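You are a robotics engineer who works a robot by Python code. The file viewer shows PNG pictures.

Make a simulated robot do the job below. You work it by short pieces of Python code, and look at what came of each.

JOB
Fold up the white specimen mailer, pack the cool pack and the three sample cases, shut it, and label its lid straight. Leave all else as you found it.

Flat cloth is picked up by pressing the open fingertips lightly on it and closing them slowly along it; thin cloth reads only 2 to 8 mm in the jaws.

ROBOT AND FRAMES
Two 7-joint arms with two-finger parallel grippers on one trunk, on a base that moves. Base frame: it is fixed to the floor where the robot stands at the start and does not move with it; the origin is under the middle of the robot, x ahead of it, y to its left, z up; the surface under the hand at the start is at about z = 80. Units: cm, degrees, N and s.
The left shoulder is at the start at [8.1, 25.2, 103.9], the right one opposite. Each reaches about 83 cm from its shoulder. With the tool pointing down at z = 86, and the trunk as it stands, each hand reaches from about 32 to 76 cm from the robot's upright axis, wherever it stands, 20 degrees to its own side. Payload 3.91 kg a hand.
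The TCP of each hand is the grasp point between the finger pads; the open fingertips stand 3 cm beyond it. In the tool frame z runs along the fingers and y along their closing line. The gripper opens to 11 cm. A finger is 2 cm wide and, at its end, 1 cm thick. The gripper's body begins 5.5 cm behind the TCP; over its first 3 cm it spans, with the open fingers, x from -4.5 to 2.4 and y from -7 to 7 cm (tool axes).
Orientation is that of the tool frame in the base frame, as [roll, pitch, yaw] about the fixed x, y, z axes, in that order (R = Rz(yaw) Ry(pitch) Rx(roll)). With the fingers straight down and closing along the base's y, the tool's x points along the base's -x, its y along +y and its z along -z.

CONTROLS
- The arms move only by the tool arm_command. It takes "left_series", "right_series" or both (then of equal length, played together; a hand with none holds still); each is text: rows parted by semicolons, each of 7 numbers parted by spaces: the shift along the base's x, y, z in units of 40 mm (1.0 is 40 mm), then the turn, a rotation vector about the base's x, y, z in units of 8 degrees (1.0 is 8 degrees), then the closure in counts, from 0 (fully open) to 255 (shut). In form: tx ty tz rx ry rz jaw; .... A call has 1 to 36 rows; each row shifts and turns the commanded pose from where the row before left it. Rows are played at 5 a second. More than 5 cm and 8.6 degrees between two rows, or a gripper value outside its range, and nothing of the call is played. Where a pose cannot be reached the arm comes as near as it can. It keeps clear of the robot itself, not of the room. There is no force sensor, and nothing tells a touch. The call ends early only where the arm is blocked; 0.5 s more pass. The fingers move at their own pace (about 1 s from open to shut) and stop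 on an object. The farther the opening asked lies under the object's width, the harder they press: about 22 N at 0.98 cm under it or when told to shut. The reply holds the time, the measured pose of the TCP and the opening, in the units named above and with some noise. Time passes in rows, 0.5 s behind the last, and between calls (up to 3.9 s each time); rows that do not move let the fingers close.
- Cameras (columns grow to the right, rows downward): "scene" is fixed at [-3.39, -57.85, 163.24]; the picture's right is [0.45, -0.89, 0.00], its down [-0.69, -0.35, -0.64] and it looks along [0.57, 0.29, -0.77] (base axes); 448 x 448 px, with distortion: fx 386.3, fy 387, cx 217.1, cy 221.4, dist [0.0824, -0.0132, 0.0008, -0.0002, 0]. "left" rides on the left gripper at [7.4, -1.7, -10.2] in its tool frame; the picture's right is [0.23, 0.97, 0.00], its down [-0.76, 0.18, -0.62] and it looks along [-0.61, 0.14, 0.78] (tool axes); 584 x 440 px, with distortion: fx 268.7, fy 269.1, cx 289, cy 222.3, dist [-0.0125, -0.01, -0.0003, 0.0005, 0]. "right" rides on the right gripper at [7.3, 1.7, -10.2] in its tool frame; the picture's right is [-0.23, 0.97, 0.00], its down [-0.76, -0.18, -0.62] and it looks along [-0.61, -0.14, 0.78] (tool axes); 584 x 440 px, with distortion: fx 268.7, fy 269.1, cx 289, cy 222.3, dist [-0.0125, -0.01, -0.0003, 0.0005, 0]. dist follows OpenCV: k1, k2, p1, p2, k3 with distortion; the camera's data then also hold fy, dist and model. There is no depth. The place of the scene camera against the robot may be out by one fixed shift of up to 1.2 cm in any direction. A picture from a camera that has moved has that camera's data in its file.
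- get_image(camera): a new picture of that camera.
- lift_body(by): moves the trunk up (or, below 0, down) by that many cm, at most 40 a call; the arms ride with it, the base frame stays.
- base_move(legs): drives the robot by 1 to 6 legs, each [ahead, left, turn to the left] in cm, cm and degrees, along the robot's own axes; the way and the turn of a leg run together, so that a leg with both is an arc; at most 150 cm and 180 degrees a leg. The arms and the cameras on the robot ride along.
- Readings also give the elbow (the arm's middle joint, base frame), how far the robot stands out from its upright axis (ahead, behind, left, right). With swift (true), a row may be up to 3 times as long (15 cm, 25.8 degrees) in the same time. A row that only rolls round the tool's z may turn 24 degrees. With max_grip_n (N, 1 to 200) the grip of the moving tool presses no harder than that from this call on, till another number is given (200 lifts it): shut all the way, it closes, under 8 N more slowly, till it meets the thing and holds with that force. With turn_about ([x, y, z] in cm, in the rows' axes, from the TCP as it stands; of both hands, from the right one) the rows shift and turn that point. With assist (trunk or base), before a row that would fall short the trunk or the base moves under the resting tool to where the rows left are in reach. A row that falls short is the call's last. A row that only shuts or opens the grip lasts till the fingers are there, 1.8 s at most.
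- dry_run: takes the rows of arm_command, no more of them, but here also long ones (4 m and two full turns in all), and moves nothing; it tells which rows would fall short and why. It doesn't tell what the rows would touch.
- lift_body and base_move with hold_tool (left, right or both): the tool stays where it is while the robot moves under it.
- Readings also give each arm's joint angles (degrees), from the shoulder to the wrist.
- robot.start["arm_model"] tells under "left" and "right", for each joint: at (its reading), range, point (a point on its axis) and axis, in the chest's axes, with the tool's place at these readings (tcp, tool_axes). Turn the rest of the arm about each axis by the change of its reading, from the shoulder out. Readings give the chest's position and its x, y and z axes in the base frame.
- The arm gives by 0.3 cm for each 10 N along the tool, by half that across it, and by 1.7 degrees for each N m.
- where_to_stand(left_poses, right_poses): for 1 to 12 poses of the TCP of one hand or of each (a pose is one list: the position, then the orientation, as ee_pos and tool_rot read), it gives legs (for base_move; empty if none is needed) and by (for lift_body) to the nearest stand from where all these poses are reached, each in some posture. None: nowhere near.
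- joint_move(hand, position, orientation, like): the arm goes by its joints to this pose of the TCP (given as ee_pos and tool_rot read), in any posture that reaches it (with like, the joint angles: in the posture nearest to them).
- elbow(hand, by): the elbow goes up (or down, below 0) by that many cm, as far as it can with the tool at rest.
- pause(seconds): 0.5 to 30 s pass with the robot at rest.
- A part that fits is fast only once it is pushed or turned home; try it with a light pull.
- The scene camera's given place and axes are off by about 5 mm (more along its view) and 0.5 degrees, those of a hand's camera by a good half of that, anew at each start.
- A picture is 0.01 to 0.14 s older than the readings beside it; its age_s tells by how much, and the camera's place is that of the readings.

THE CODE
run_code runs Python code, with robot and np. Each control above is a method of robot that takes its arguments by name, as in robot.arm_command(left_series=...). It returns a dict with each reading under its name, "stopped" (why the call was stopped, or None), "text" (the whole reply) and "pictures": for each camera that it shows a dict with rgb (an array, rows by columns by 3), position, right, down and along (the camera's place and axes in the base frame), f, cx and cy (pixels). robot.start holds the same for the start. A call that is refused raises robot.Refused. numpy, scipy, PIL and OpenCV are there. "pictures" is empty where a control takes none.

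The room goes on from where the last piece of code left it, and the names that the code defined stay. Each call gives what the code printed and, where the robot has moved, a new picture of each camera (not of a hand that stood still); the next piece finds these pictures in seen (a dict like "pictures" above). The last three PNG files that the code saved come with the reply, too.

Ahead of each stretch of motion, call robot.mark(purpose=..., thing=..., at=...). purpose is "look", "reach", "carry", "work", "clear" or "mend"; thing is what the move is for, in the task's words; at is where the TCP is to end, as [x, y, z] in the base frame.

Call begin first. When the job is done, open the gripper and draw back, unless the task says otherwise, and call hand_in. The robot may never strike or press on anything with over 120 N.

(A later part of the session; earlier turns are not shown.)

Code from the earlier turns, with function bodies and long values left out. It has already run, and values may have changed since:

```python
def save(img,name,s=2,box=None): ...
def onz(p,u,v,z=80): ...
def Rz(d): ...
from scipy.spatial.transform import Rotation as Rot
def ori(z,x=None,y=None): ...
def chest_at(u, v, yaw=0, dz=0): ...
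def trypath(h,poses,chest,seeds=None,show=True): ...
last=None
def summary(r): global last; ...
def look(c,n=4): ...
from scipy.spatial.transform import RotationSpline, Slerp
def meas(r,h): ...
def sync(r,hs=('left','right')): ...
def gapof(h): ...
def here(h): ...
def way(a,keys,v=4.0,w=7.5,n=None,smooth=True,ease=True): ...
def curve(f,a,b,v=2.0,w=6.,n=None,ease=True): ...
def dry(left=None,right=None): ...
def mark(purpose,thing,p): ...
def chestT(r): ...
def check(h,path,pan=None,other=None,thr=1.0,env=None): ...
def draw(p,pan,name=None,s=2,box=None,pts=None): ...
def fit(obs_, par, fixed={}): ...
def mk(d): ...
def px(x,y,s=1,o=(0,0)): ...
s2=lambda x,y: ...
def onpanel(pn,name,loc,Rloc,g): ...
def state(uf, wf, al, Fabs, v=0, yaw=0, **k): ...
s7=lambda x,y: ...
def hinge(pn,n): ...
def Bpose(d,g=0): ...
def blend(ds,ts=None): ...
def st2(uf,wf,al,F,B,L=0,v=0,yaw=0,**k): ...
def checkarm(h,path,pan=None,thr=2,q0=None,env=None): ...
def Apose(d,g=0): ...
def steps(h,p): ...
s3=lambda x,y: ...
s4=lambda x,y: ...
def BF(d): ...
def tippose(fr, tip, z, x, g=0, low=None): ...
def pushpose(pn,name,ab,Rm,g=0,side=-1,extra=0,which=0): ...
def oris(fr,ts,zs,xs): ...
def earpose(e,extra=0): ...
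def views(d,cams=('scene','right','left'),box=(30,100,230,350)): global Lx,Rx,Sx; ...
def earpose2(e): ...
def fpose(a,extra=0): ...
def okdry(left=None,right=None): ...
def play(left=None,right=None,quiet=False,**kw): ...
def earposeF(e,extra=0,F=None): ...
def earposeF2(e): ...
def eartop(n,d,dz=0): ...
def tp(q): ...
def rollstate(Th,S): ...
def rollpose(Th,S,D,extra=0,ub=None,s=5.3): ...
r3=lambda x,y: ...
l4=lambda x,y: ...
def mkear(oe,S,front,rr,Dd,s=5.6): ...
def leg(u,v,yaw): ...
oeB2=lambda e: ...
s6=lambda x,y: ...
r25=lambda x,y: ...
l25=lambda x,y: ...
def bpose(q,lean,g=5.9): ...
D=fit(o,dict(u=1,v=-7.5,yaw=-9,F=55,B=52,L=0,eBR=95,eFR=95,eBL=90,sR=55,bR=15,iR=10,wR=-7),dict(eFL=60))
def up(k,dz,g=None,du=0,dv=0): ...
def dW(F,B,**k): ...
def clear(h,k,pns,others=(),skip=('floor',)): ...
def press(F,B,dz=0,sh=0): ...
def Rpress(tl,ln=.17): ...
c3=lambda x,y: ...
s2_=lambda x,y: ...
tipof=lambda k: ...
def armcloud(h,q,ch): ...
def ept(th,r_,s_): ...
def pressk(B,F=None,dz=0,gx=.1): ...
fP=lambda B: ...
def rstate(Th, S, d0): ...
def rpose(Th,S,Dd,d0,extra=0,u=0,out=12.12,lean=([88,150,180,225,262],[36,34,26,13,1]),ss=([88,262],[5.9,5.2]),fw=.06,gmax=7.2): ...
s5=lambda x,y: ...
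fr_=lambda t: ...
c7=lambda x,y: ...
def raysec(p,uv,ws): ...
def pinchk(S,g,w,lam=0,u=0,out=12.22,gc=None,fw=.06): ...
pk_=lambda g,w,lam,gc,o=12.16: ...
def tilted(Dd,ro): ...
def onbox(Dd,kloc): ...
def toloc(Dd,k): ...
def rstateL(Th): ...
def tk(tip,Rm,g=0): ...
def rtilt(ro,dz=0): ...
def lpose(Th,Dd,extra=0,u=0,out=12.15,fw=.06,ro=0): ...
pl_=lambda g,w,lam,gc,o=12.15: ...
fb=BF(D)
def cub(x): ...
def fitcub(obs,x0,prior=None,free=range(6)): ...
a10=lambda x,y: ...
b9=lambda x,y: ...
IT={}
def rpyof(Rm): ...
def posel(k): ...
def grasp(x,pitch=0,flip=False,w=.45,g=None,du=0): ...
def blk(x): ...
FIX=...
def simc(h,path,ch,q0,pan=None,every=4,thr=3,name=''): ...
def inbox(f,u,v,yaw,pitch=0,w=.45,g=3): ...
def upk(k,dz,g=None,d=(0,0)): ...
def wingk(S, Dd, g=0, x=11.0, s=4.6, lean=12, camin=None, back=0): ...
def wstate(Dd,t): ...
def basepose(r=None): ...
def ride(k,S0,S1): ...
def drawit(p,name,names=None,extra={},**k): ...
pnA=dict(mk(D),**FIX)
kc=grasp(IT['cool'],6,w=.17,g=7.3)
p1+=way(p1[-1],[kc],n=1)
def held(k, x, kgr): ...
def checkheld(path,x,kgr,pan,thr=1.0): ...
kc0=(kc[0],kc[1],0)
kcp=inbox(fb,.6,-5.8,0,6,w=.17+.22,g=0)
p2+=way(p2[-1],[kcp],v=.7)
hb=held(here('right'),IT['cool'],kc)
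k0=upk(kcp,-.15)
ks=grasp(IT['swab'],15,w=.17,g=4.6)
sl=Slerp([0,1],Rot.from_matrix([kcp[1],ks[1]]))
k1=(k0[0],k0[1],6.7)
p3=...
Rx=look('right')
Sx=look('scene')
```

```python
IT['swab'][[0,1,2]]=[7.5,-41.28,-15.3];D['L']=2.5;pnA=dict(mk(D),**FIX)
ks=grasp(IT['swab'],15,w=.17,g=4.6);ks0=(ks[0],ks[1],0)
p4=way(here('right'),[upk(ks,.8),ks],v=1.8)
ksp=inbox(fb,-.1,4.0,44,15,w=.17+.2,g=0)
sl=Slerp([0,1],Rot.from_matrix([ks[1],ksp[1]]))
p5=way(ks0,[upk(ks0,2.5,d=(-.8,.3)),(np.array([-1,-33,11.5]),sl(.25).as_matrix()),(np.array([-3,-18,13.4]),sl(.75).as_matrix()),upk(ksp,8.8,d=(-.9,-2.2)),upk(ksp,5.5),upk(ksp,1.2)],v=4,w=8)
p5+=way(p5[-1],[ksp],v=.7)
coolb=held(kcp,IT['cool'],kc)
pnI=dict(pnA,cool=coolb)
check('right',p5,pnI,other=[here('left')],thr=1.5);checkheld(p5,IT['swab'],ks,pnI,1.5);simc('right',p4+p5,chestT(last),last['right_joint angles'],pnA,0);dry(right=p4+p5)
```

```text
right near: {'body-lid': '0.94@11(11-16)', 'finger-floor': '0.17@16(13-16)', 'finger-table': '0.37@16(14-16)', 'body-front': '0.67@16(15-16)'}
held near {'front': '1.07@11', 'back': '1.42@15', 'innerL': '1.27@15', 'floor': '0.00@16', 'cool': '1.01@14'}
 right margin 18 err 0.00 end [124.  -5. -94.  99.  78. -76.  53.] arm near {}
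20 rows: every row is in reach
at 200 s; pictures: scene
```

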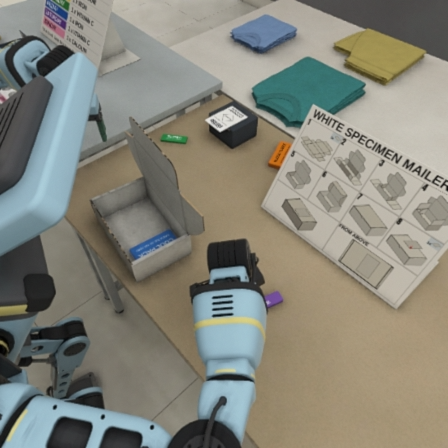

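```python
ksp=inbox(fb,.1,4.2,44,15,w=.17+.15,g=0)
p5=way(ks0,[upk(ks0,2.5,d=(-.8,.3)),(np.array([-1,-33,11.5]),sl(.25).as_matrix()),(np.array([-3,-18,13.4]),sl(.75).as_matrix()),upk(ksp,8.8,d=(-.9,-2.2)),upk(ksp,5.5),upk(ksp,1.2)],v=4,w=8)
p5+=way(p5[-1],[ksp],v=.7)
mark('reach','wound swab case',ks[0])
r=play(right=p4+[ks0],max_grip_n=12)
assert 2.1<r['right_finger_gap']<3.1
mark('carry','wound swab case',ksp[0])
r=play(right=p5)
Rx=look('right');hb=held(here('right'),IT['swab'],ks);draw(Rx,dict(mk(D),c=(hb[0],hb[1]+[0,0,1.3],hb[2],hb[3])),'b.png');
```

```text
left T-pos [ 2.94 19.07 17.11] z[ 0.06  0.09 -0.99] x[-0.57 -0.82 -0.11] gap 7.94 q[133.  81. -75. 132. -77. 110. -56.] | err [0.01 0.   0.02] 0.0deg
right T-pos [  6.71 -41.02   3.44] z[ 0.25 -0.07 -0.97] x[-0.93  0.26 -0.26] gap 2.72 q[122.  43. -93. 106.  75. -80.  64.] | err [-0.04  0.06  0.11] 0.1deg
t 202.3 stopped None robot [-41.7  -6.9] -15.730000000000004 chest z 105.25
TEXT ["right joints allow a turn about the tool's z of: [110.0, -240.0]"]
left T-pos [ 2.93 19.07 17.12] z[ 0.06  0.09 -0.99] x[-0.57 -0.82 -0.11] gap 7.94 q[135.  80. -76. 132. -76. 110. -56.] | err [0.   0.   0.03] 0.0deg
right T-pos [ 0.7  -3.19  3.79] z[ 0.21  0.15 -0.97] x[-0.77 -0.58 -0.26] gap 2.72 q[126.  -5. -94.  98.  79. -76.  52.] | err [-0.12  0.14  0.31] 0.2deg
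t 206.1 stopped None robot [-41.7  -6.9] -15.730000000000004 chest z 104.81
TEXT ["right joints allow a turn about the tool's z of: [140.0, -220.0]"]
at 206 s; pictures: scene, right, b.png
```

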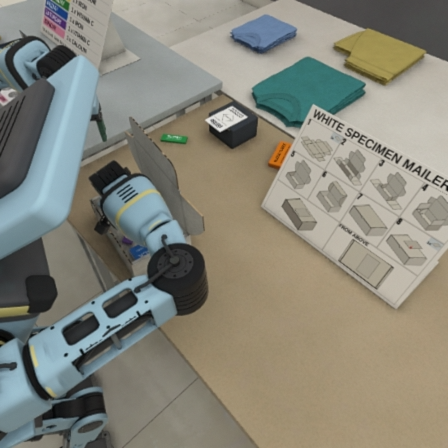

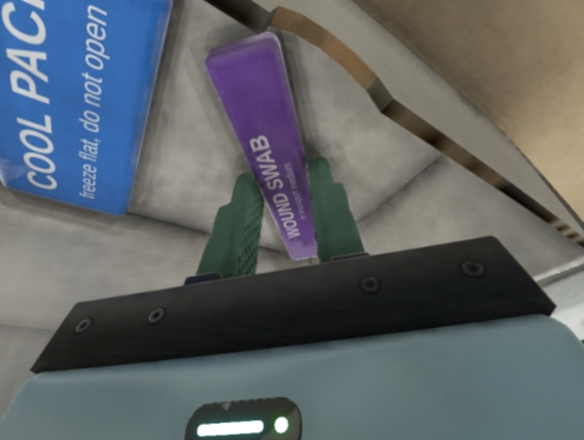

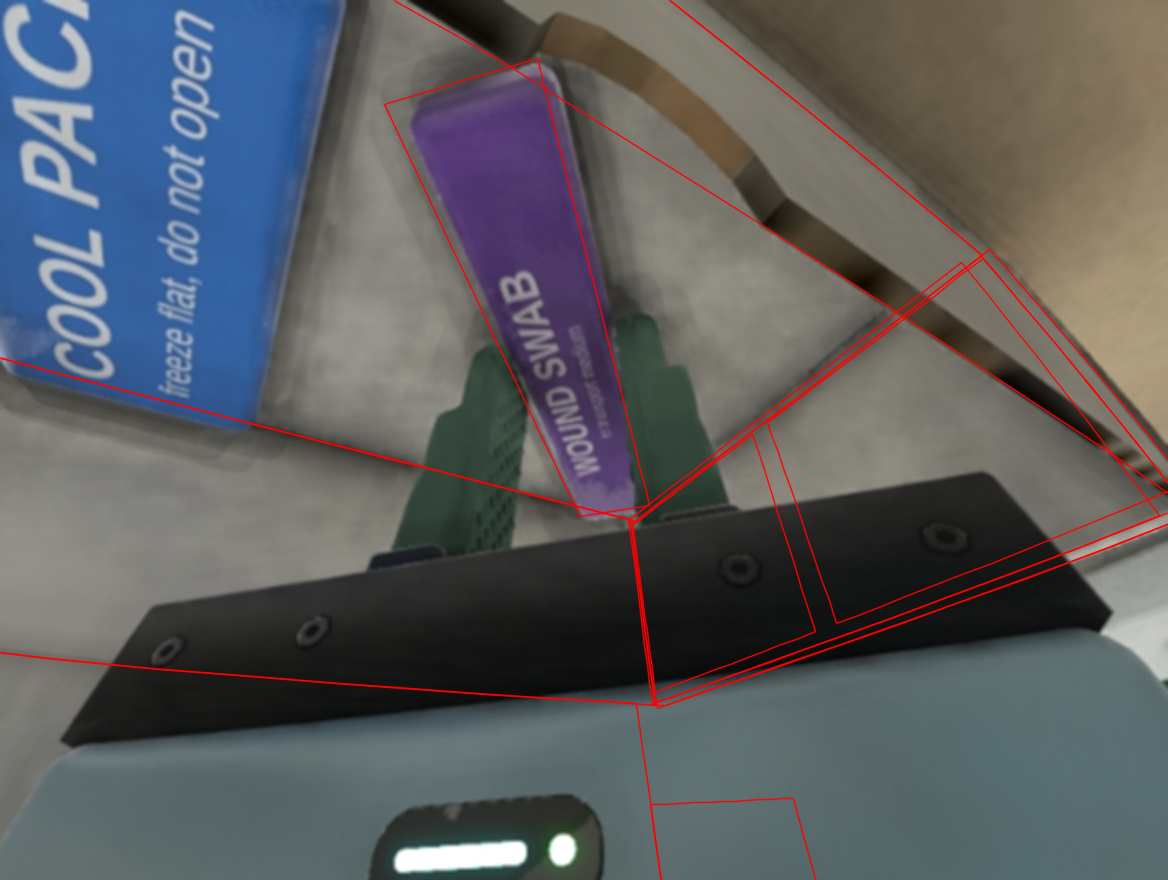

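```python
swabb=held(ksp,IT['swab'],ks)
def teststand(SB,SC,fin,verbose=0):
    chB=chest_at(*SB,dz=-.5);chC=chest_at(*SC,dz=-.5);DF=dict(D,u=fin[0],v=fin[1],yaw=fin[2]);fF=BF(DF);pnB=dict(mk(DF),**FIX)
    ko=grasp(IT['orange'],6,w=.2,du=-1.,g=7);kop=inbox(fF,.5-1.,-5.8,0,6,w=1.5);kgr=grasp(IT['green'],0,True,w=.2);kgp=inbox(fF,-.8,-5.3,90,0,w=3)
    P=way(upk(ko,10,d=(-15,6)),[upk(ko,4),ko]);q=simc('left',P,chB,[133,80,-75,132,-77,110,-56],pnB,0,name='orange');check('left',P,pnB,thr=3)
    P=way(ko,[upk(ko,8,d=(-5,4)),(np.array([24,-6,14.]),None),(fF.w([-2,16,14]),kop[1]),upk(kop,8),kop]);q=simc('left',P,chB,q,pnB,0,name='carry');check('left',P,pnB,thr=1.5)
    P=way(kop,[upk(kop,9),(fF.w([-2,16,14]),kop[1]),(np.array([22,4,14.]),Rz(100)@kop[1]),upk(kgr,8),kgr]);q=simc('left',P,chB,q,pnB,0,name='green');check('left',P,pnB,thr=1.5)
    P=way(kgr,[upk(kgr,8),(fF.w([-2,18,14]),kgp[1]),upk(kgp,8),kgp]);q=simc('left',P,chB,q,pnB,0,name='carry');check('left',P,pnB,thr=1.5)
    ts=np.linspace(0,2,21)
    for S,h,q0 in(('L','left',q),('R','right',[130,55,-97,106,90,-87,0])):
        P=[wingk(S,wstate(DF,t)) for t in ts];pf=lambda i:dict(mk(wstate(DF,ts[i])),**FIX)
        simc(h,[P[0]]*3+P,chC,q0,lambda i:pf(max(0,i-3)),30,name='wing');check(h,P,FIX,thr=4)
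    p_=np.radians(8)
    for nm,xx in (('cam right',[0,-1,0]),('cam left',[0,1,0])):
        Rm=ori([np.cos(p_),0,-np.sin(p_)],x=xx);kl=(np.array([40.3,8.9,7.2])-3*Rm[:,2],Rm,2.5);kpre=(kl[0]-5*Rm[:,2],Rm,2.5)
        Rp=fF.R@ori([np.cos(.2),0,-np.sin(.2)],x=xx);kpl=(fF.w([-4.2,-1.8,9.2])-3*Rp[:,2],Rp,0)
        print(nm);trypath('left',[kpre[:2],kl[:2],(fF.w([-5,10,12]),Rp),kpl[:2]],chC,seeds=[[100,60,-60,120,a,b,c] for a in(-150,-90,-20,90) for b in(-60,60) for c in(-120,0,120)])
teststand((-27.5,-9,-30),(-40,-3,-30),(12,-33,-30))
```

```text
orange left margin 13 err 0.00 end [ 123.   36.  -93.   55.  -94.   86. -108.] arm near {}
left near: {'body-card2': '2.65@4(4-5)', 'cam-card': '1.38@5(4-6)', 'finger-table': '0.20@6(5-6)'}
carry left margin 16 err 0.00 end [131.   2. -98.  95. -89.  82. -88.] arm near {'tuck': '2.6@22'}
left near: {'finger-floor': '1.30@23(23-23)'}
green left margin 8 err 0.00 end [113.  98. -83. 114. -90.  86.  -4.] arm near {'tuck': '2.6@0'}
left near: {'finger-table': '0.20@32(32-32)'}
carry left margin 10 err 0.00 end [132.   3. -97.  91. -82.  84.  -3.] arm near {'tuck': '1.2@20', 'lid': '2.1@21'}
left near: {'body-lid': '0.67@18(14-21)', 'body-tuck': '0.67@18(14-18)', 'body-wingL': '1.11@15(14-15)', 'wrist-tuck': '1.48@19(19-20)'}
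   0 [139.  18. -89.  47. -74.  96. -58.] e0.0 elbow [10.  6. 32.]
   23 [ 135.   32. -102.  128. -143.   89.  106.] e0.0 elbow [12. 14. 29.]
wing left margin 16 err 0.00 end [ 135.   32. -102.  128. -143.   89.  106.] arm near {}
left near: {}
   0 [138.  18. -86.  47. 104. -97. -58.] e0.0 elbow [-22. -51.  32.]
   23 [131.  33. -98. 128.  35. -91. 103.] e0.0 elbow [-28. -57.  27.]
wing right margin 16 err 0.00 end [131.  33. -98. 128.  35. -91. 103.] arm near {}
right near: {}
cam right
   [ 41.  25.   7. 121. -17. -58. 126.] err 0.00 elbow [-8. 24. -6.]
   [ 48.  22.   9. 110. -15. -51. 120.] err 0.00 elbow [-5. 21. -5.]
   [ 51.  -1. -31. 128. -28. -74. 114.] err 0.00 elbow [-11.   7.  -7.]
   [ 53. -10. -47. 116. -46. -76. 127.] err 0.00 elbow [-14.   2.  -6.]
cam left
   [ 80.  74. -65. 121. -12. -74.   7.] err 0.00 elbow [ 3. 37. 17.]
   [ 82.  70. -64. 110. -12. -67.   6.] err 0.00 elbow [ 4. 36. 16.]
   [ 89.  30. -70. 128. -12. -93. -18.] err 0.00 elbow [ 9. 15.  7.]
   [ 84.   9. -74. 116. -25. -99. -22.] err 0.00 elbow [3. 4. 3.]
at 206 s; pictures: none, as the robot has not moved
```

```python
SB=(-27.5,-9,-30);SC=(-40,-3,-30);DF=dict(D,u=12,v=-33,yaw=-30)
k0=upk(ksp,-.12);k1=(k0[0],k0[1],3.7)
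kg=pinchk('R',.9,3.4,0,gc=3.0,out=12.15,fw=.08)
sl=Slerp([0,1],Rot.from_matrix([k1[1],kg[1]]))
p6=[k0,k1]+way(k1,[(k1[0]+[-.2,-.3,3.5],sl(.03).as_matrix()),(fb.w([-1,-4,11.5]),sl(.55).as_matrix(),3.2),(kg[0]+fb.R@[0,1,6],kg[1],3.0),upk(kg,4.3),kg],v=3.5)
pnI=dict(pnA,cool=coolb)
check('right',p6,pnI,thr=1.2);simc('right',p6,chestT(last),last['right_joint angles'],pnA,0)
kg0=(kg[0],kg[1],0);loc=toloc(D,kg0)
fs=lambda t:onbox({k:D[k]*(1-t)+DF[k]*t for k in('u','v','yaw')},loc)
p7=curve(fs,0,1,v=2.6);print(len(p7));dry(right=p6+p7)
```

```text
right near: {'finger-table': '0.20@0(0-1)', 'finger-floor': '0.00@0(0-1)', 'body-front': '0.50@0(0-1)', 'body-lid': '0.89@0(0-3)', 'finger-outerR': '1.05@11(9-11)', 'finger-bridgeR': '1.13@9(9-11)', 'finger-innerR': '1.10@11(10-11)'}
 right margin 18 err 0.00 end [131.  15. -94. 111.  91. -85.  86.] arm near {}
11
23 rows: every row is in reach
at 206 s; pictures: scene
```

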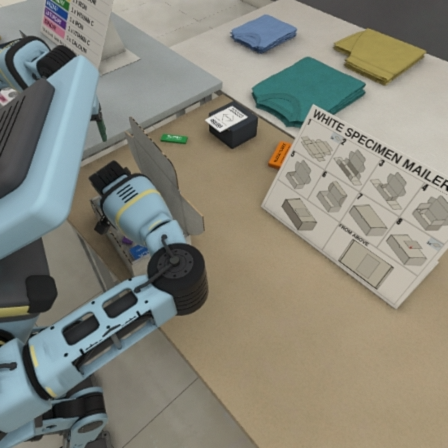

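```python
def dense(a,path,n=4):
    out=[]
    for k in path:
        s_=Slerp([0,1],Rot.from_matrix([a[1],k[1]]))
        for t in np.arange(1,n+1)/n: out.append((a[0]*(1-t)+k[0]*t,s_(t).as_matrix(),a[2]*(1-t)+k[2]*t))
        a=k
    return out
check('right',dense(k1,p6[2:]),pnI,thr=1.0)
mark('reach','right wall of the mailer',kg[0])
r=play(right=p6,quiet=True)
r=play(right=[kg0],max_grip_n=200)
assert .7<r['right_finger_gap']<1.2
mark('carry','mailer (slide it out of the way to the far case)',p7[-1][0])
r=play(right=p7)
views(DF,cams=('scene','right'),box=(130,130,330,380))
```

```text
right near: {'finger-table': '0.62@0(0-0)', 'finger-floor': '0.42@0(0-1)', 'body-front': '0.92@0(0-0)', 'body-lid': '0.90@0(0-5)', 'finger-outerR': '0.91@32(30-33)', 'finger-bridgeR': '0.94@30(30-30)'}
TEXT ["right joints allow a turn about the tool's z of: [80.0, -250.0]"]
left T-pos [ 2.94 19.06 17.11] z[ 0.06  0.09 -0.99] x[-0.57 -0.82 -0.11] gap 7.94 q[135.  81. -76. 132. -77. 110. -56.] | err [ 0.01 -0.01  0.02] 0.0deg
right T-pos [ -0.79 -18.61   6.55] z[ 0.07 -0.01 -1.  ] x[-0.99  0.12 -0.07] gap 0.93 q[128.  15. -92. 110.  89. -88.  86.] | err [-0.01  0.    0.16] 0.3deg
t 209.7 stopped None robot [-41.7  -6.9] -15.730000000000004 chest z 105.04
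TEXT ["right joints allow a turn about the tool's z of: [80.0, -250.0]"]
left T-pos [ 2.92 19.1  17.12] z[ 0.06  0.09 -0.99] x[-0.57 -0.82 -0.11] gap 7.94 q[134.  80. -76. 132. -77. 110. -56.] | err [-0.01  0.03  0.03] 0.0deg
right T-pos [  5.89 -42.91   6.56] z[ 0.07 -0.04 -1.  ] x[-0.87  0.49 -0.08] gap 0.92 q[128.  42. -93.  98.  89. -88.  70.] | err [-0.05  0.1   0.17] 0.4deg
t 212.3 stopped None robot [-41.7  -6.9] -15.730000000000004 chest z 105.03
TEXT ["right joints allow a turn about the tool's z of: [100.0, -240.0]"]
at 212 s; pictures: scene, right, a.png, b.png
```

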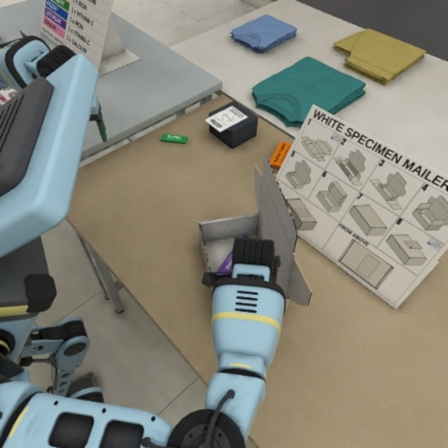

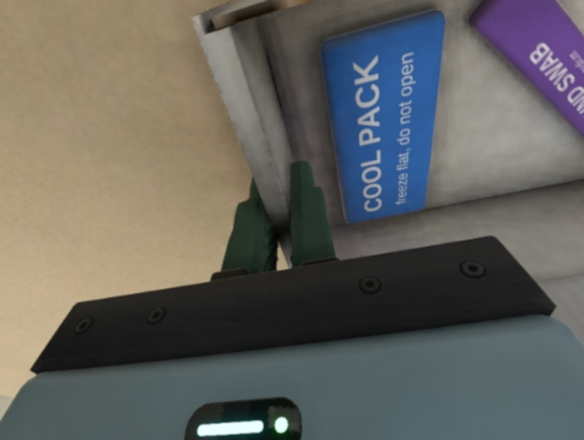

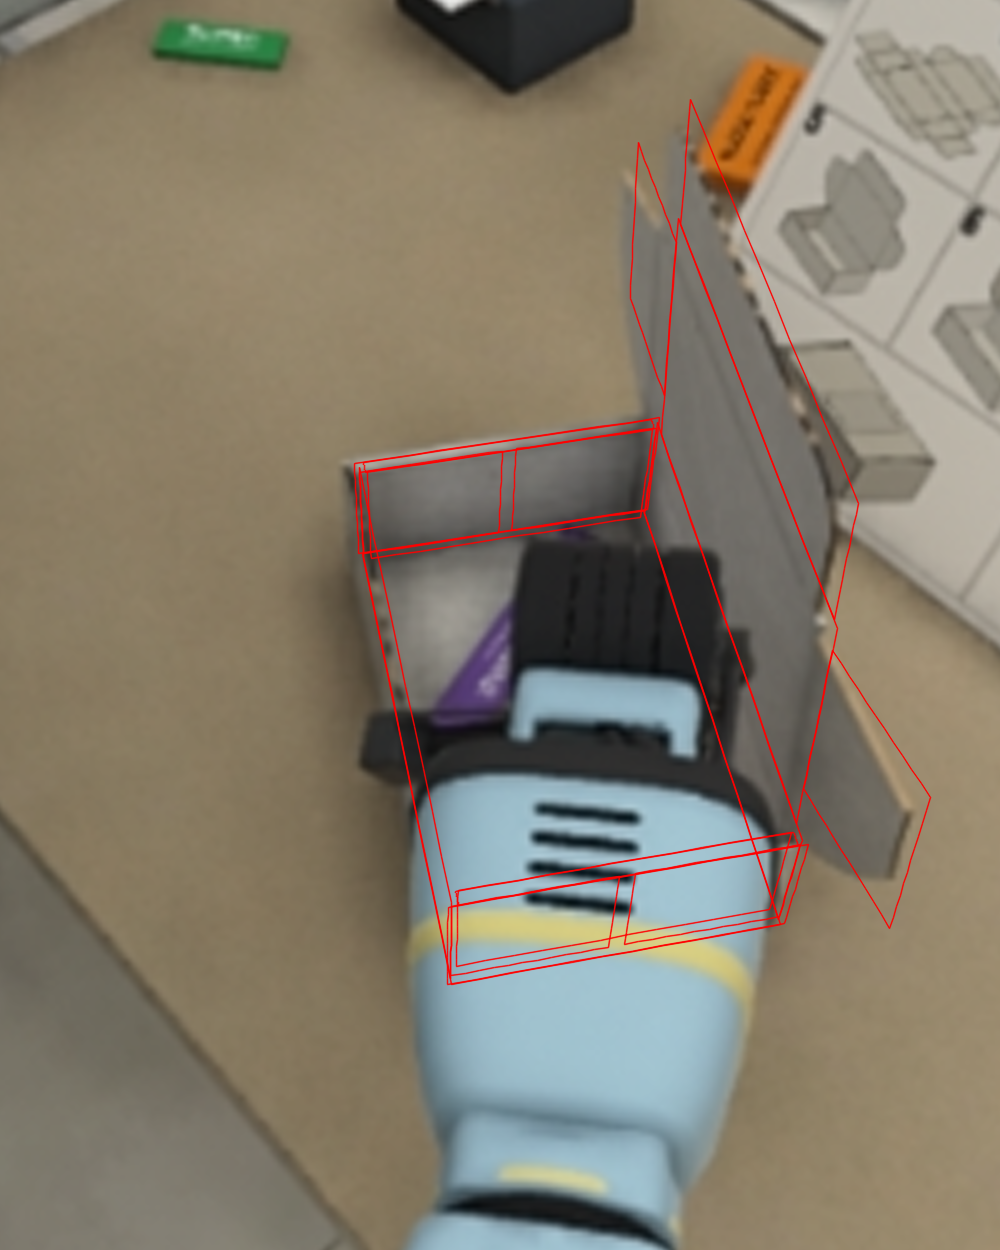

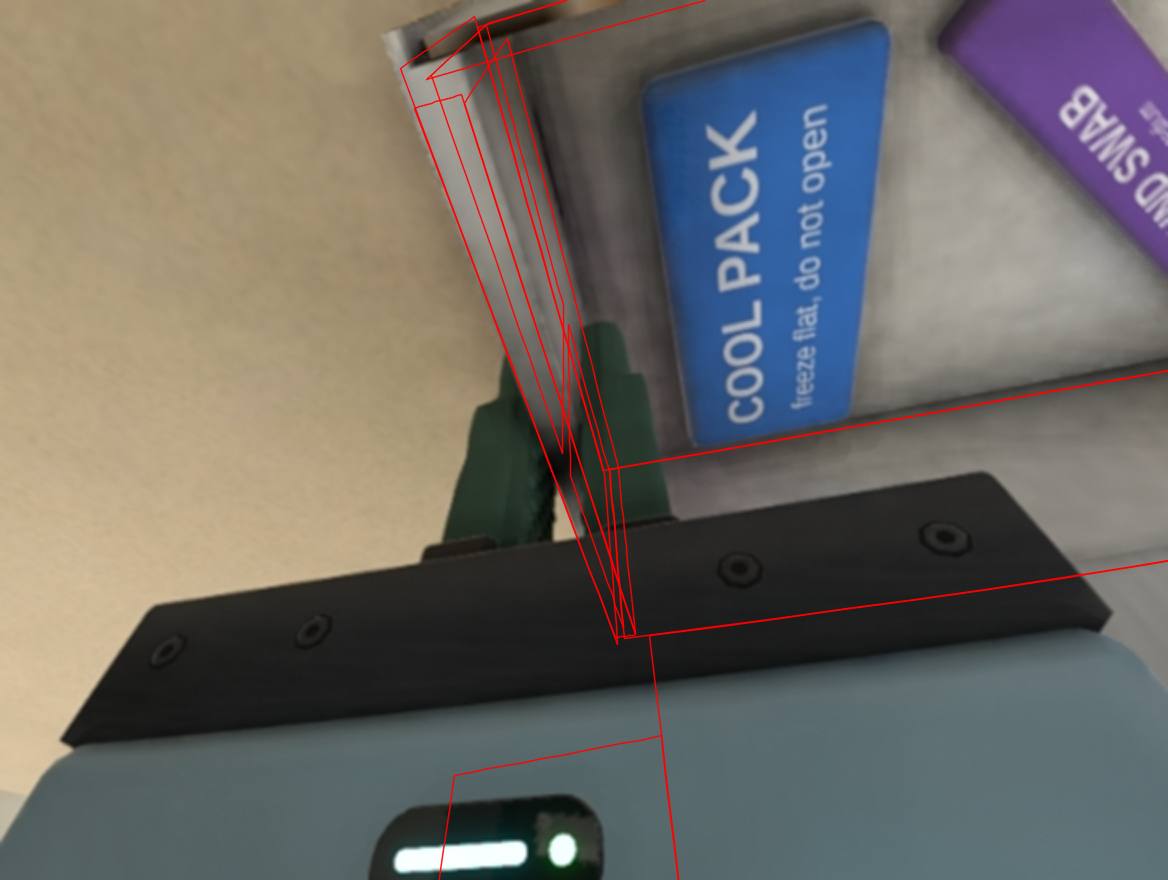

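```python
D=dict(DF,u=11.7,v=-32.85,yaw=-29.3);fb=BF(D);pnB=dict(mk(D),**FIX)
r0=here('right');k1=(r0[0],r0[1],3.0)
park=(np.array([-.5,-50,16.]),Rz(25)@r0[1],3.0)
p8=[k1]+way(k1,[upk(k1,3),upk(k1,6.3,d=(-.4,-.4)),park],v=3.5)
check('right',dense(k1,p8),pnB,thr=1.0)
Sn=basepose()
for t in np.linspace(0,1,4):
    S=tuple(np.array(Sn)*(1-t)+np.array(SB)*t)
    check('right',[ride(park,Sn,S)],pnB,thr=5);check('left',[ride(here('left'),Sn,S)],pnB,thr=5)
mark('clear','mailer',park[0])
r=play(right=p8,quiet=True)
mark('reach','orange sample case',ride(here('left'),Sn,SB)[0])
r=robot.base_move(legs=[leg(*SB)]);sync(r);summary(r);print(r['stopped'],r['stands out'])
Lx=look('left');drawit(Lx,'c.png',['orange','green','disp']);Sx=look('scene');Rx=look('right');draw(Rx,mk(D),'b.png');
```

```text
right near: {}
right near: {}
left near: {}
right near: {}
left near: {}
right near: {'body-wingR': '3.49@0(0-0)'}
left near: {}
right near: {'body-wingR': '4.23@0(0-0)'}
left near: {}
TEXT ["right joints allow a turn about the tool's z of: [130.0, -210.0]"]
left T-pos [22.08  5.41 17.04] z[ 0.08  0.07 -0.99] x[-0.75 -0.65 -0.1 ] gap 7.94 q[135.  80. -76. 132. -76. 110. -56.] | err [0. 0. 0.] 0.0deg
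right T-pos [  1.76 -60.73  16.13] z[ 0.08 -0.03 -1.  ] x[-0.94  0.33 -0.08] gap 3.00 q[137.  57. -88. 106.  98. -97.  39.] | err [0. 0. 0.] 0.0deg
t 216.3 stopped None robot [-27.92  -8.81] -29.93 chest z 104.79
None [55.4, 31.6, 64.4, 58.5]
at 216 s; pictures: scene, right, left, c.png, b.png
```

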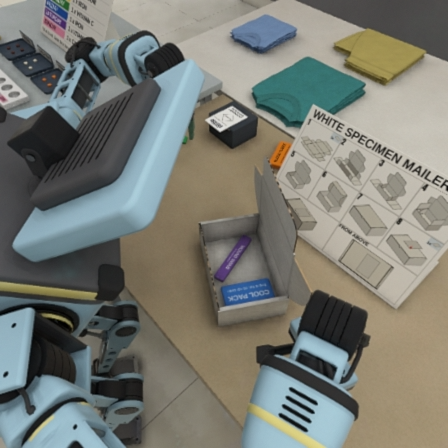

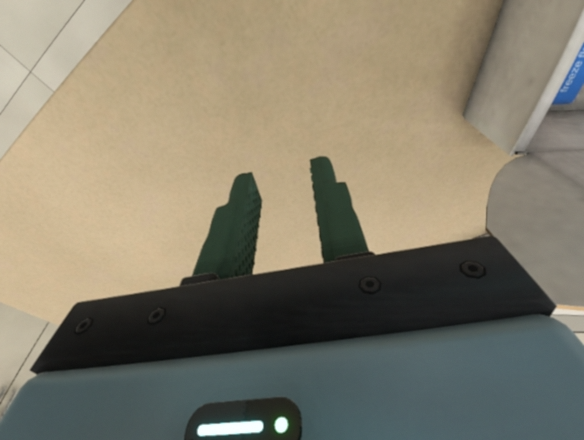

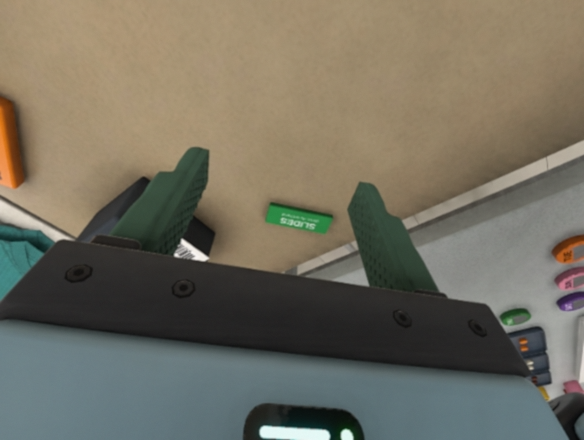

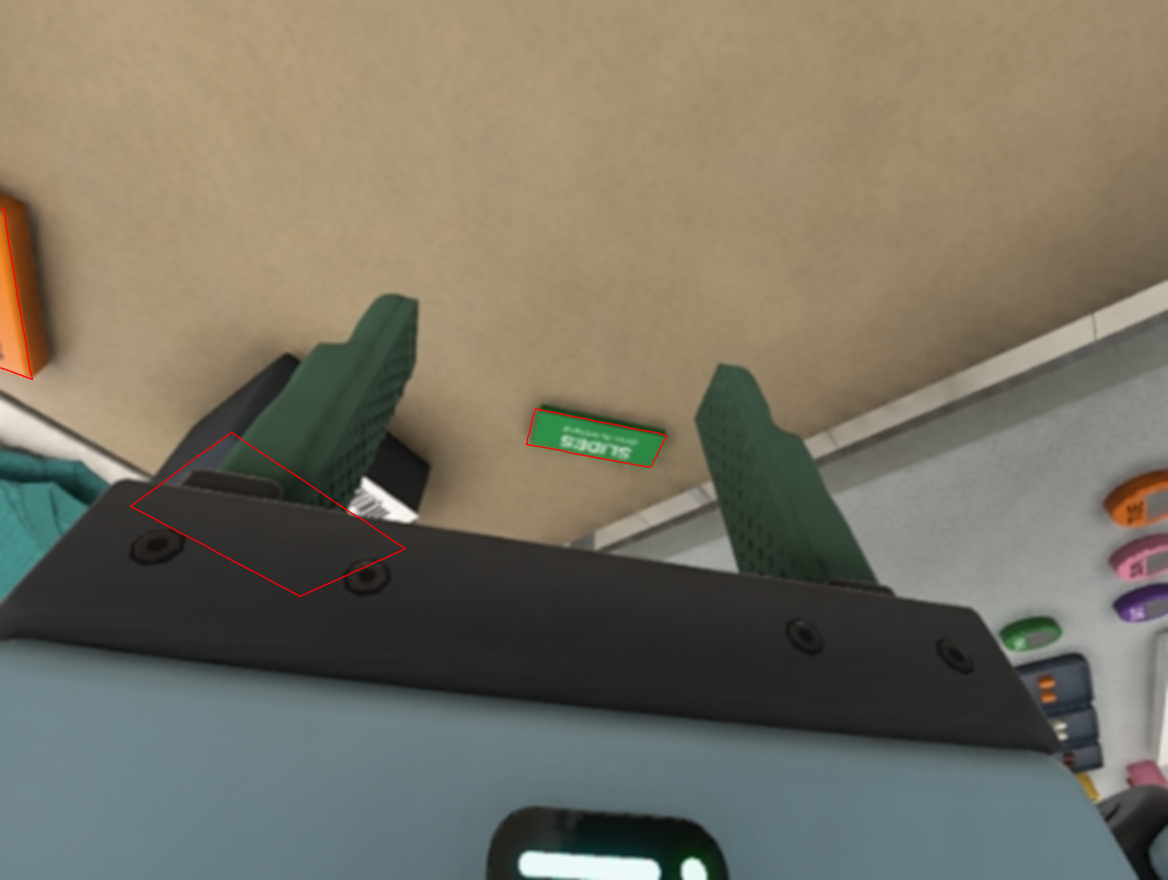

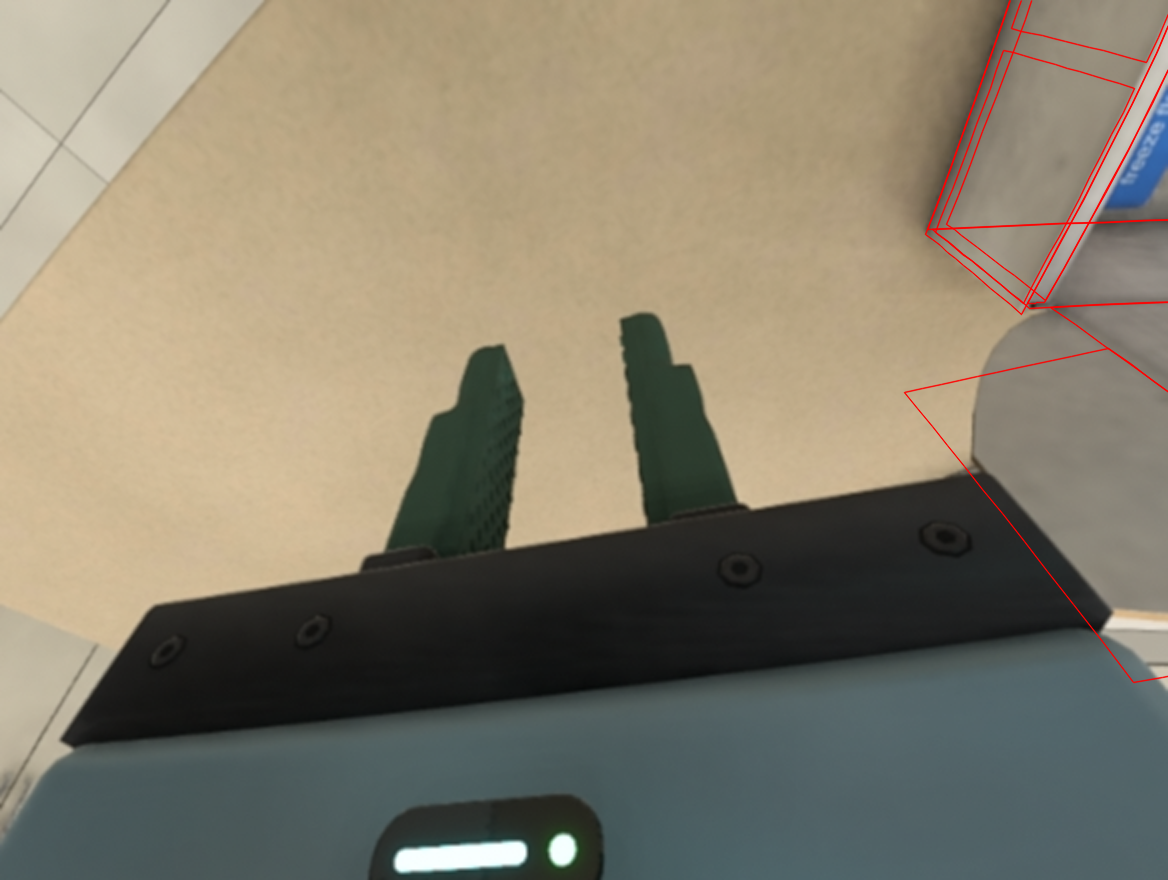

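```python
ko=grasp(IT['orange'],5,w=.2,du=-.5,g=7.5)
ap=upk(ko,5,d=(-.6,.8))
p9=way(here('left'),[(np.array([38,-3.5,14.]),Slerp([0,1],Rot.from_matrix([here('left')[1],ko[1]]))(.8).as_matrix(),7.5),ap],v=4)
check('left',dense(here('left'),p9+[ko]),pnB,thr=3);simc('left',p9+[ko],chestT(last),last['left_joint angles'],pnB,0,thr=5)
mark('reach','orange sample case',ko[0])
okdry(left=p9+[ko]);r=play(left=p9)
Lx=look('left');drawit(Lx,'c.png',['orange','disp'],extra={'card':FIX['card']})
```

```text
left near: {'cam-card': '2.08@41(37-43)', 'finger-table': '0.20@43(41-43)'}
 left margin 5 err 0.00 end [ 124.   35.  -95.   52.  -91.   85. -110.] arm near {}
left T-pos [49.66 -9.24  8.21] z[ 0.08  0.04 -1.  ] x[-0.91 -0.4  -0.09] gap 7.56 q[ 124.   38.  -84.   56.  -98.   94. -109.] | err [-0.08  0.11 -0.07] 0.1deg
right T-pos [  1.81 -60.73  16.13] z[ 0.08 -0.03 -1.  ] x[-0.94  0.33 -0.08] gap 3.00 q[137.  57. -88. 106.  98. -97.  39.] | err [0.05 0.   0.  ] 0.2deg
t 218.8 stopped None robot [-27.9   -8.82] -29.93 chest z 104.83
TEXT ["left joints allow a turn about the tool's z of: [60.0, -280.0]"]
at 219 s; pictures: scene, left, c.png
```

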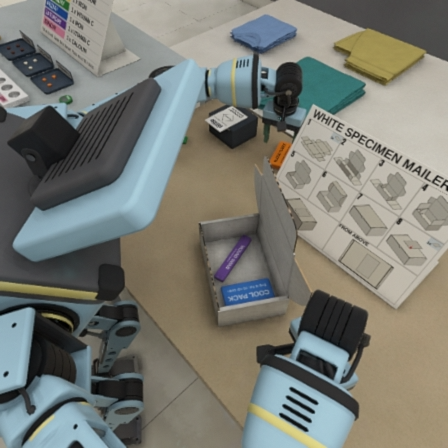

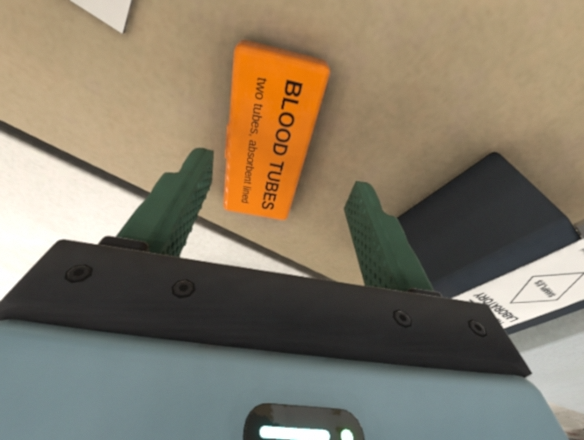

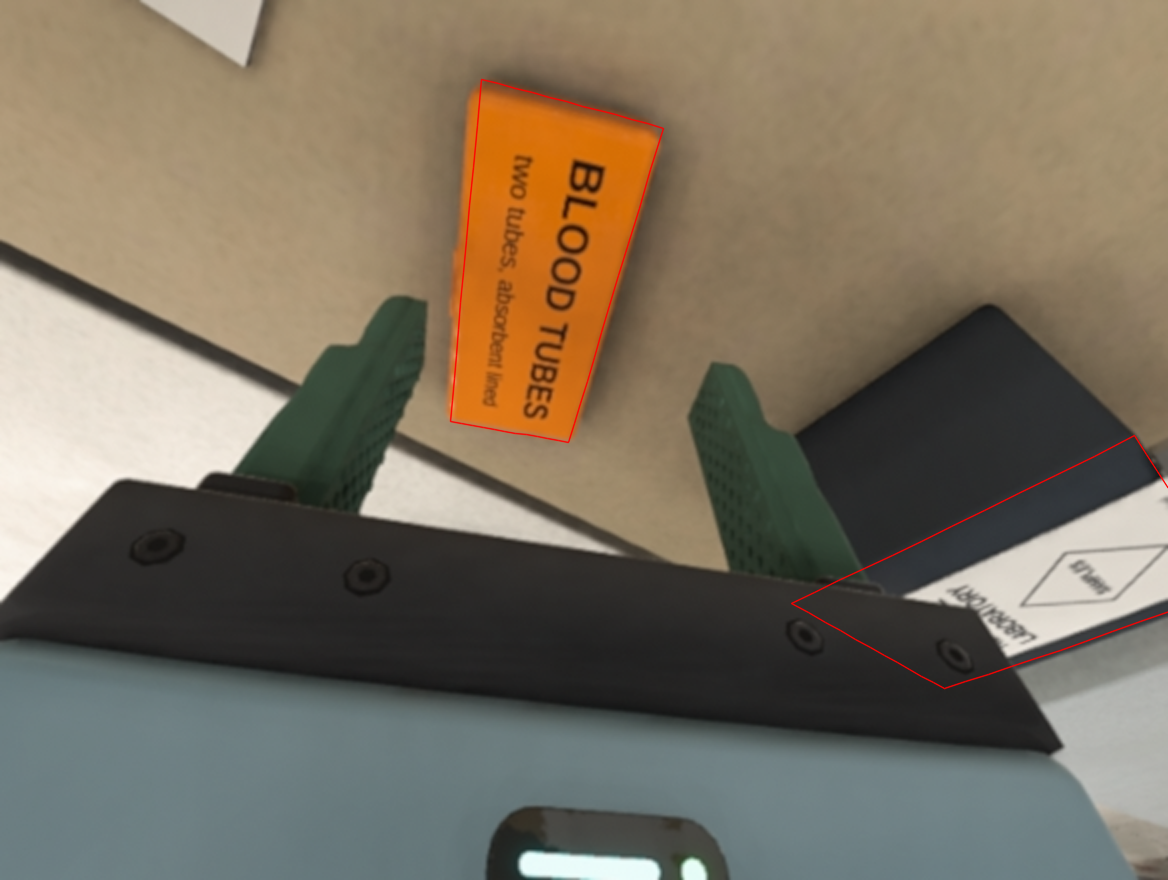

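```python
L_or=Lx
print('card corner',onz(Lx,*s2_(246,66),0))
IT['orange'][[0,1,2,3,4,5]]=[51.1,-9.9,23.5,11.6,5.0,1.6]
Sx=look('scene',12);save(Sx['rgb'],'a.png',s=8,box=(185,150,325,335))
draw(Sx,dict(mk(D),cool=(lambda b:(b[0],b[1]+[0,0,1.1],b[2],b[3]))(blk([*fb.w([.45,-5.7,0])[:2],D['yaw'],11.9,5.7,1.1]))),'b.png',s=7,box=(185,150,325,335));
```

```text
card corner [ 50.62 -19.87   0.  ]
at 219 s; pictures: a.png, b.png
```

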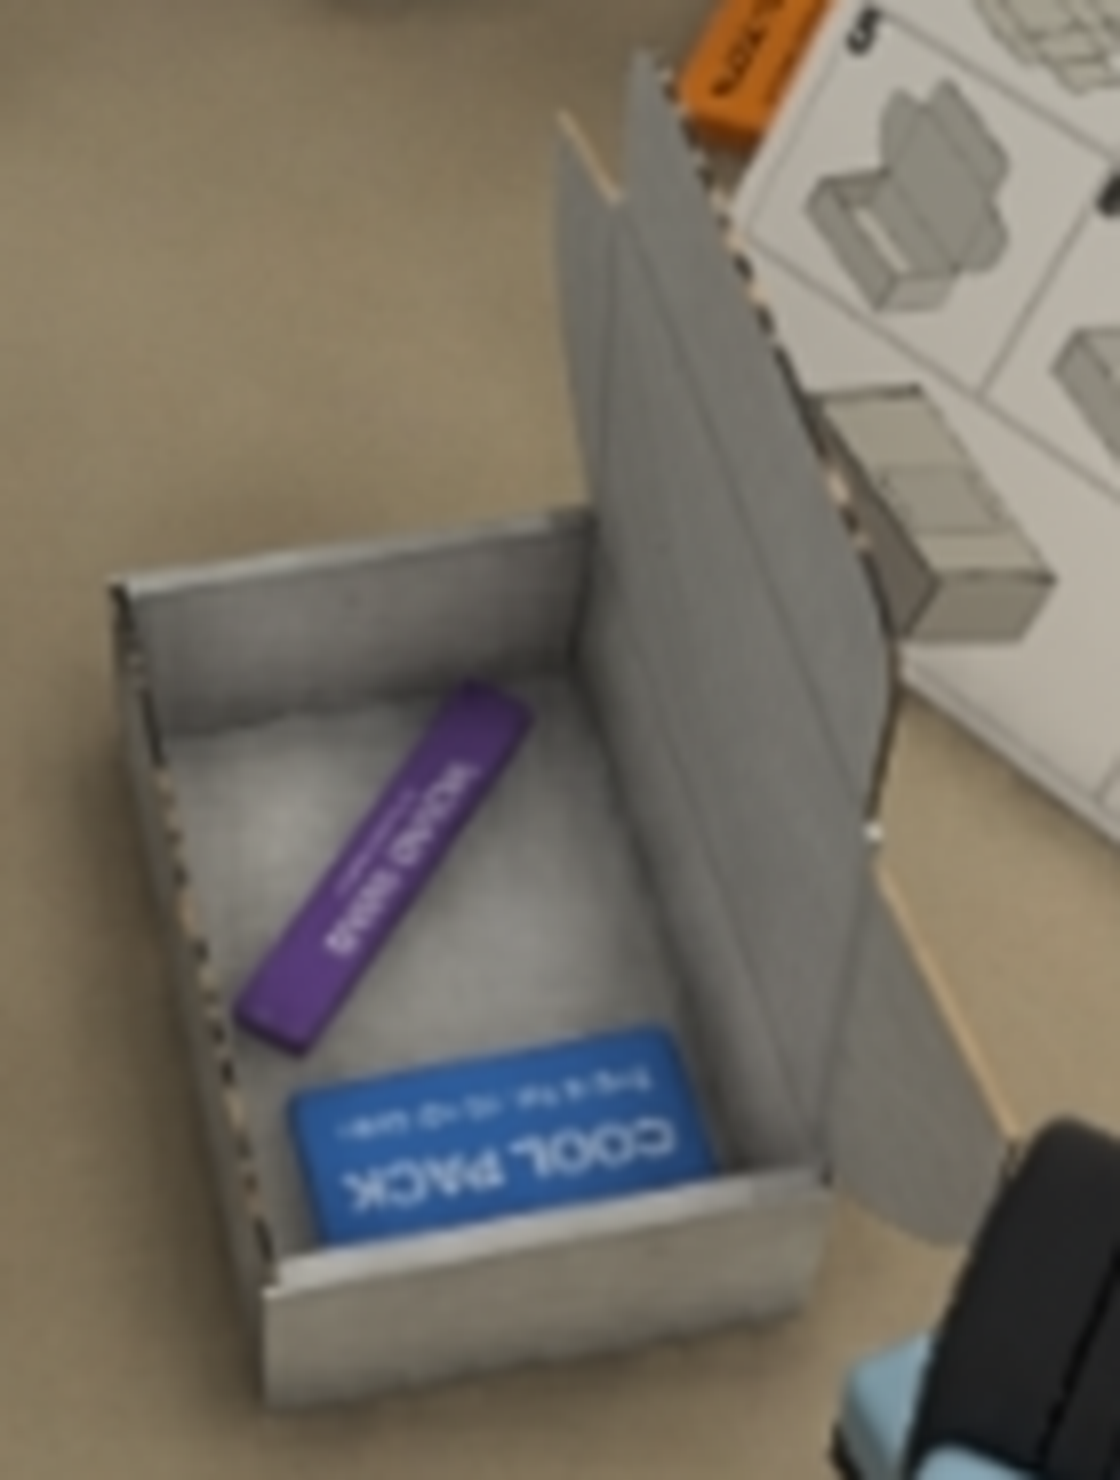

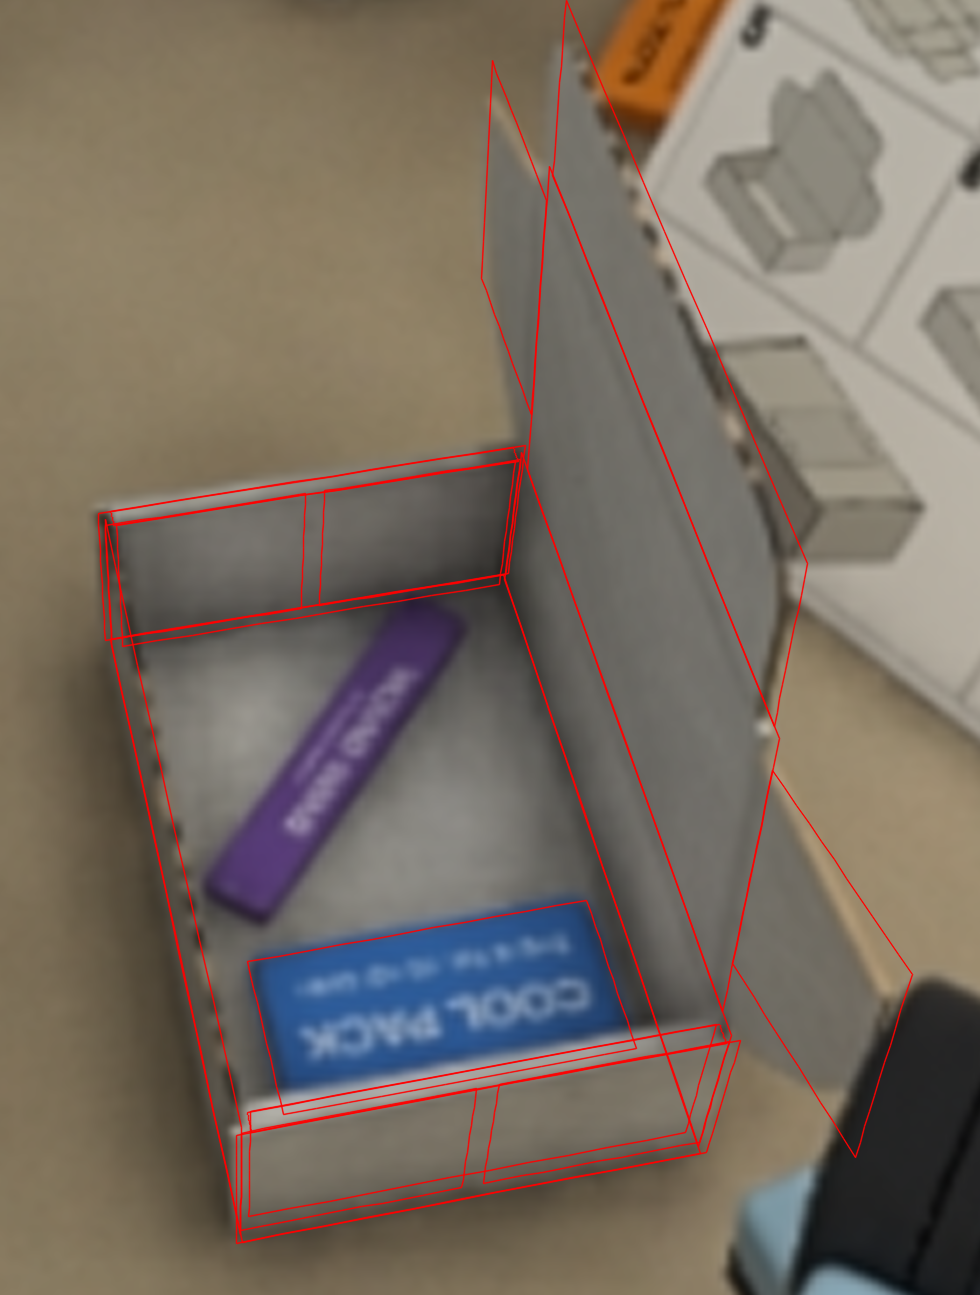

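```python
a8=lambda x,y:px(x,y,8,(185,150))
ob=[(Sx,a8(108,582),'outerL',(-7.8,7.65,-.1)),(Sx,a8(262,1292),'outerR',(-7.8,-7.65,-.1)),(Sx,a8(268,1412),'outerR',(-7.8,.1,-.1)),(Sx,a8(805,1318),'outerR',(7.8,.1,-.1)),(Sx,a8(833,1190),'outerR',(7.8,-7.65,-.1)),
(Sx,a8(560,112),'wingL',(12.2,6.7)),(Sx,a8(873,835),'lid',(15,-10.8)),(Sx,a8(1012,1145),'wingR',(12.2,-6.7)),(Sx,a8(618,200),'lid',(14.4,11))]
d=fit(ob,dict(u=D['u'],v=D['v'],yaw=D['yaw'],L=2,wL=0,wR=-10),{k:D[k] for k in D if k not in('u','v','yaw','L','wL','wR')})
D=dict(d);fb=BF(D);pnB=dict(mk(D),**FIX)
ko=grasp(IT['orange'],5,w=.2,du=-.4,g=7.0);ko0=(ko[0],ko[1],0)
pa=way(here('left'),[upk(ko,1.0),ko],v=1.8)
kop=inbox(fb,.5-.4,-5.8,0,5,w=.2+1.33,g=0)
sl=Slerp([0,1],Rot.from_matrix([ko[1],kop[1]]))
pb=way(ko0,[upk(ko0,3,d=(-.5,.5)),(np.array([41,-5.5,11.]),sl(.05).as_matrix()),(np.array([24,-7,13.5]),sl(.55).as_matrix()),(fb.w([-1.5,14,13.8]),kop[1]),upk(kop,7.8,d=fb.R[:2,:2]@[-.8,2.5]),upk(kop,5),upk(kop,1.2)],v=4.3,w=8)
pb+=way(pb[-1],[kop],v=.7)
check('left',dense(ko0,pb,2),pnB,thr=2);checkheld(dense(ko0,pb,2),IT['orange'],ko,pnB,2);simc('left',pa+pb,chestT(last),last['left_joint angles'],pnB,0,thr=4);dry(left=pa+pb)
```

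```text
{'eFL': 90.0, 'F': 90.0, 'B': 90.0, 'eBR': 90.0, 'eFR': 90.0, 'eBL': 90.0, 'sR': 90.0, 'bR': 90.0, 'iR': 90.0, 'sL': 90.0, 'bL': 90.0, 'iL': 90.0, 'u': 11.69, 'v': -32.68, 'yaw': -29.63, 'L': 3.07, 'wL': -0.81, 'wR': -10.49} res [ 0.1 -0.6  0.2  0.1 -0.6  1.  -0.5  0.2  0.9 -0.2 -0.1 -1.5  0.   0.1 -0.1 -0.3  0.1  0.5]
left near: {'finger-table': '1.25@0(0-41)', 'finger-floor': '1.33@41(38-41)'}
held near {'lid': '1.39@32', 'front': '1.97@31', 'back': '1.20@40', 'floor': '1.13@41'}
 left margin 18 err 0.00 end [130.   3. -98.  94. -89.  82. -89.] arm near {'tuck': '1.5@20', 'lid': '2.0@24', 'wingL': '3.7@24'}
25 rows: every row is in reach
at 219 s; pictures: scene
```

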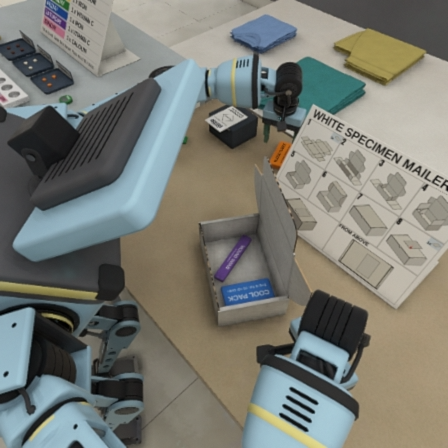

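```python
r=play(left=pa+[ko0],max_grip_n=12);zoff=meas(r,'left')[0][2]-ko[0][2]
assert 4.4<r['left_finger_gap']<5.6
mark('carry','blood-tube case',kop[0])
r=play(left=pb);print('dz',meas(r,'left')[0][2]-kop[0][2]-zoff)
Lx=look('left');hb=held(here('left'),IT['orange'],ko);draw(Lx,dict(mk(D),c=(hb[0],hb[1]+[0,0,1.6],hb[2],hb[3])),'c.png');
```

```text
left T-pos [ 50.61 -10.08   3.18] z[ 0.08  0.04 -1.  ] x[-0.91 -0.4  -0.09] gap 5.29 q[ 120.   35.  -85.   51.  -99.   89. -111.] | err [ 0.11  0.08 -0.1 ] 0.2deg
right T-pos [  1.82 -60.74  16.12] z[ 0.08 -0.03 -1.  ] x[-0.94  0.33 -0.08] gap 3.00 q[137.  57. -88. 106.  98. -97.  39.] | err [ 0.06 -0.01 -0.01] 0.1deg
t 221.3 stopped None robot [-27.9   -8.82] -29.93 chest z 104.83
TEXT ["left joints allow a turn about the tool's z of: [60.0, -280.0]"]
left T-pos [  8.73 -37.63   4.74] z[ 0.08 -0.04 -1.  ] x[-0.87  0.49 -0.09] gap 5.29 q[123.   3. -89.  94. -95.  91. -89.] | err [0.05 0.02 0.13] 0.3deg
right T-pos [  1.79 -60.72  16.14] z[ 0.08 -0.03 -1.  ] x[-0.94  0.33 -0.08] gap 3.00 q[138.  57. -88. 106.  98. -97.  39.] | err [0.03 0.01 0.01] 0.2deg
t 225.8 stopped None robot [-27.9   -8.82] -29.93 chest z 104.67
TEXT ["left joints allow a turn about the tool's z of: [80.0, -270.0]"]
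dz 0.229999999999988
at 226 s; pictures: scene, left, c.png
```

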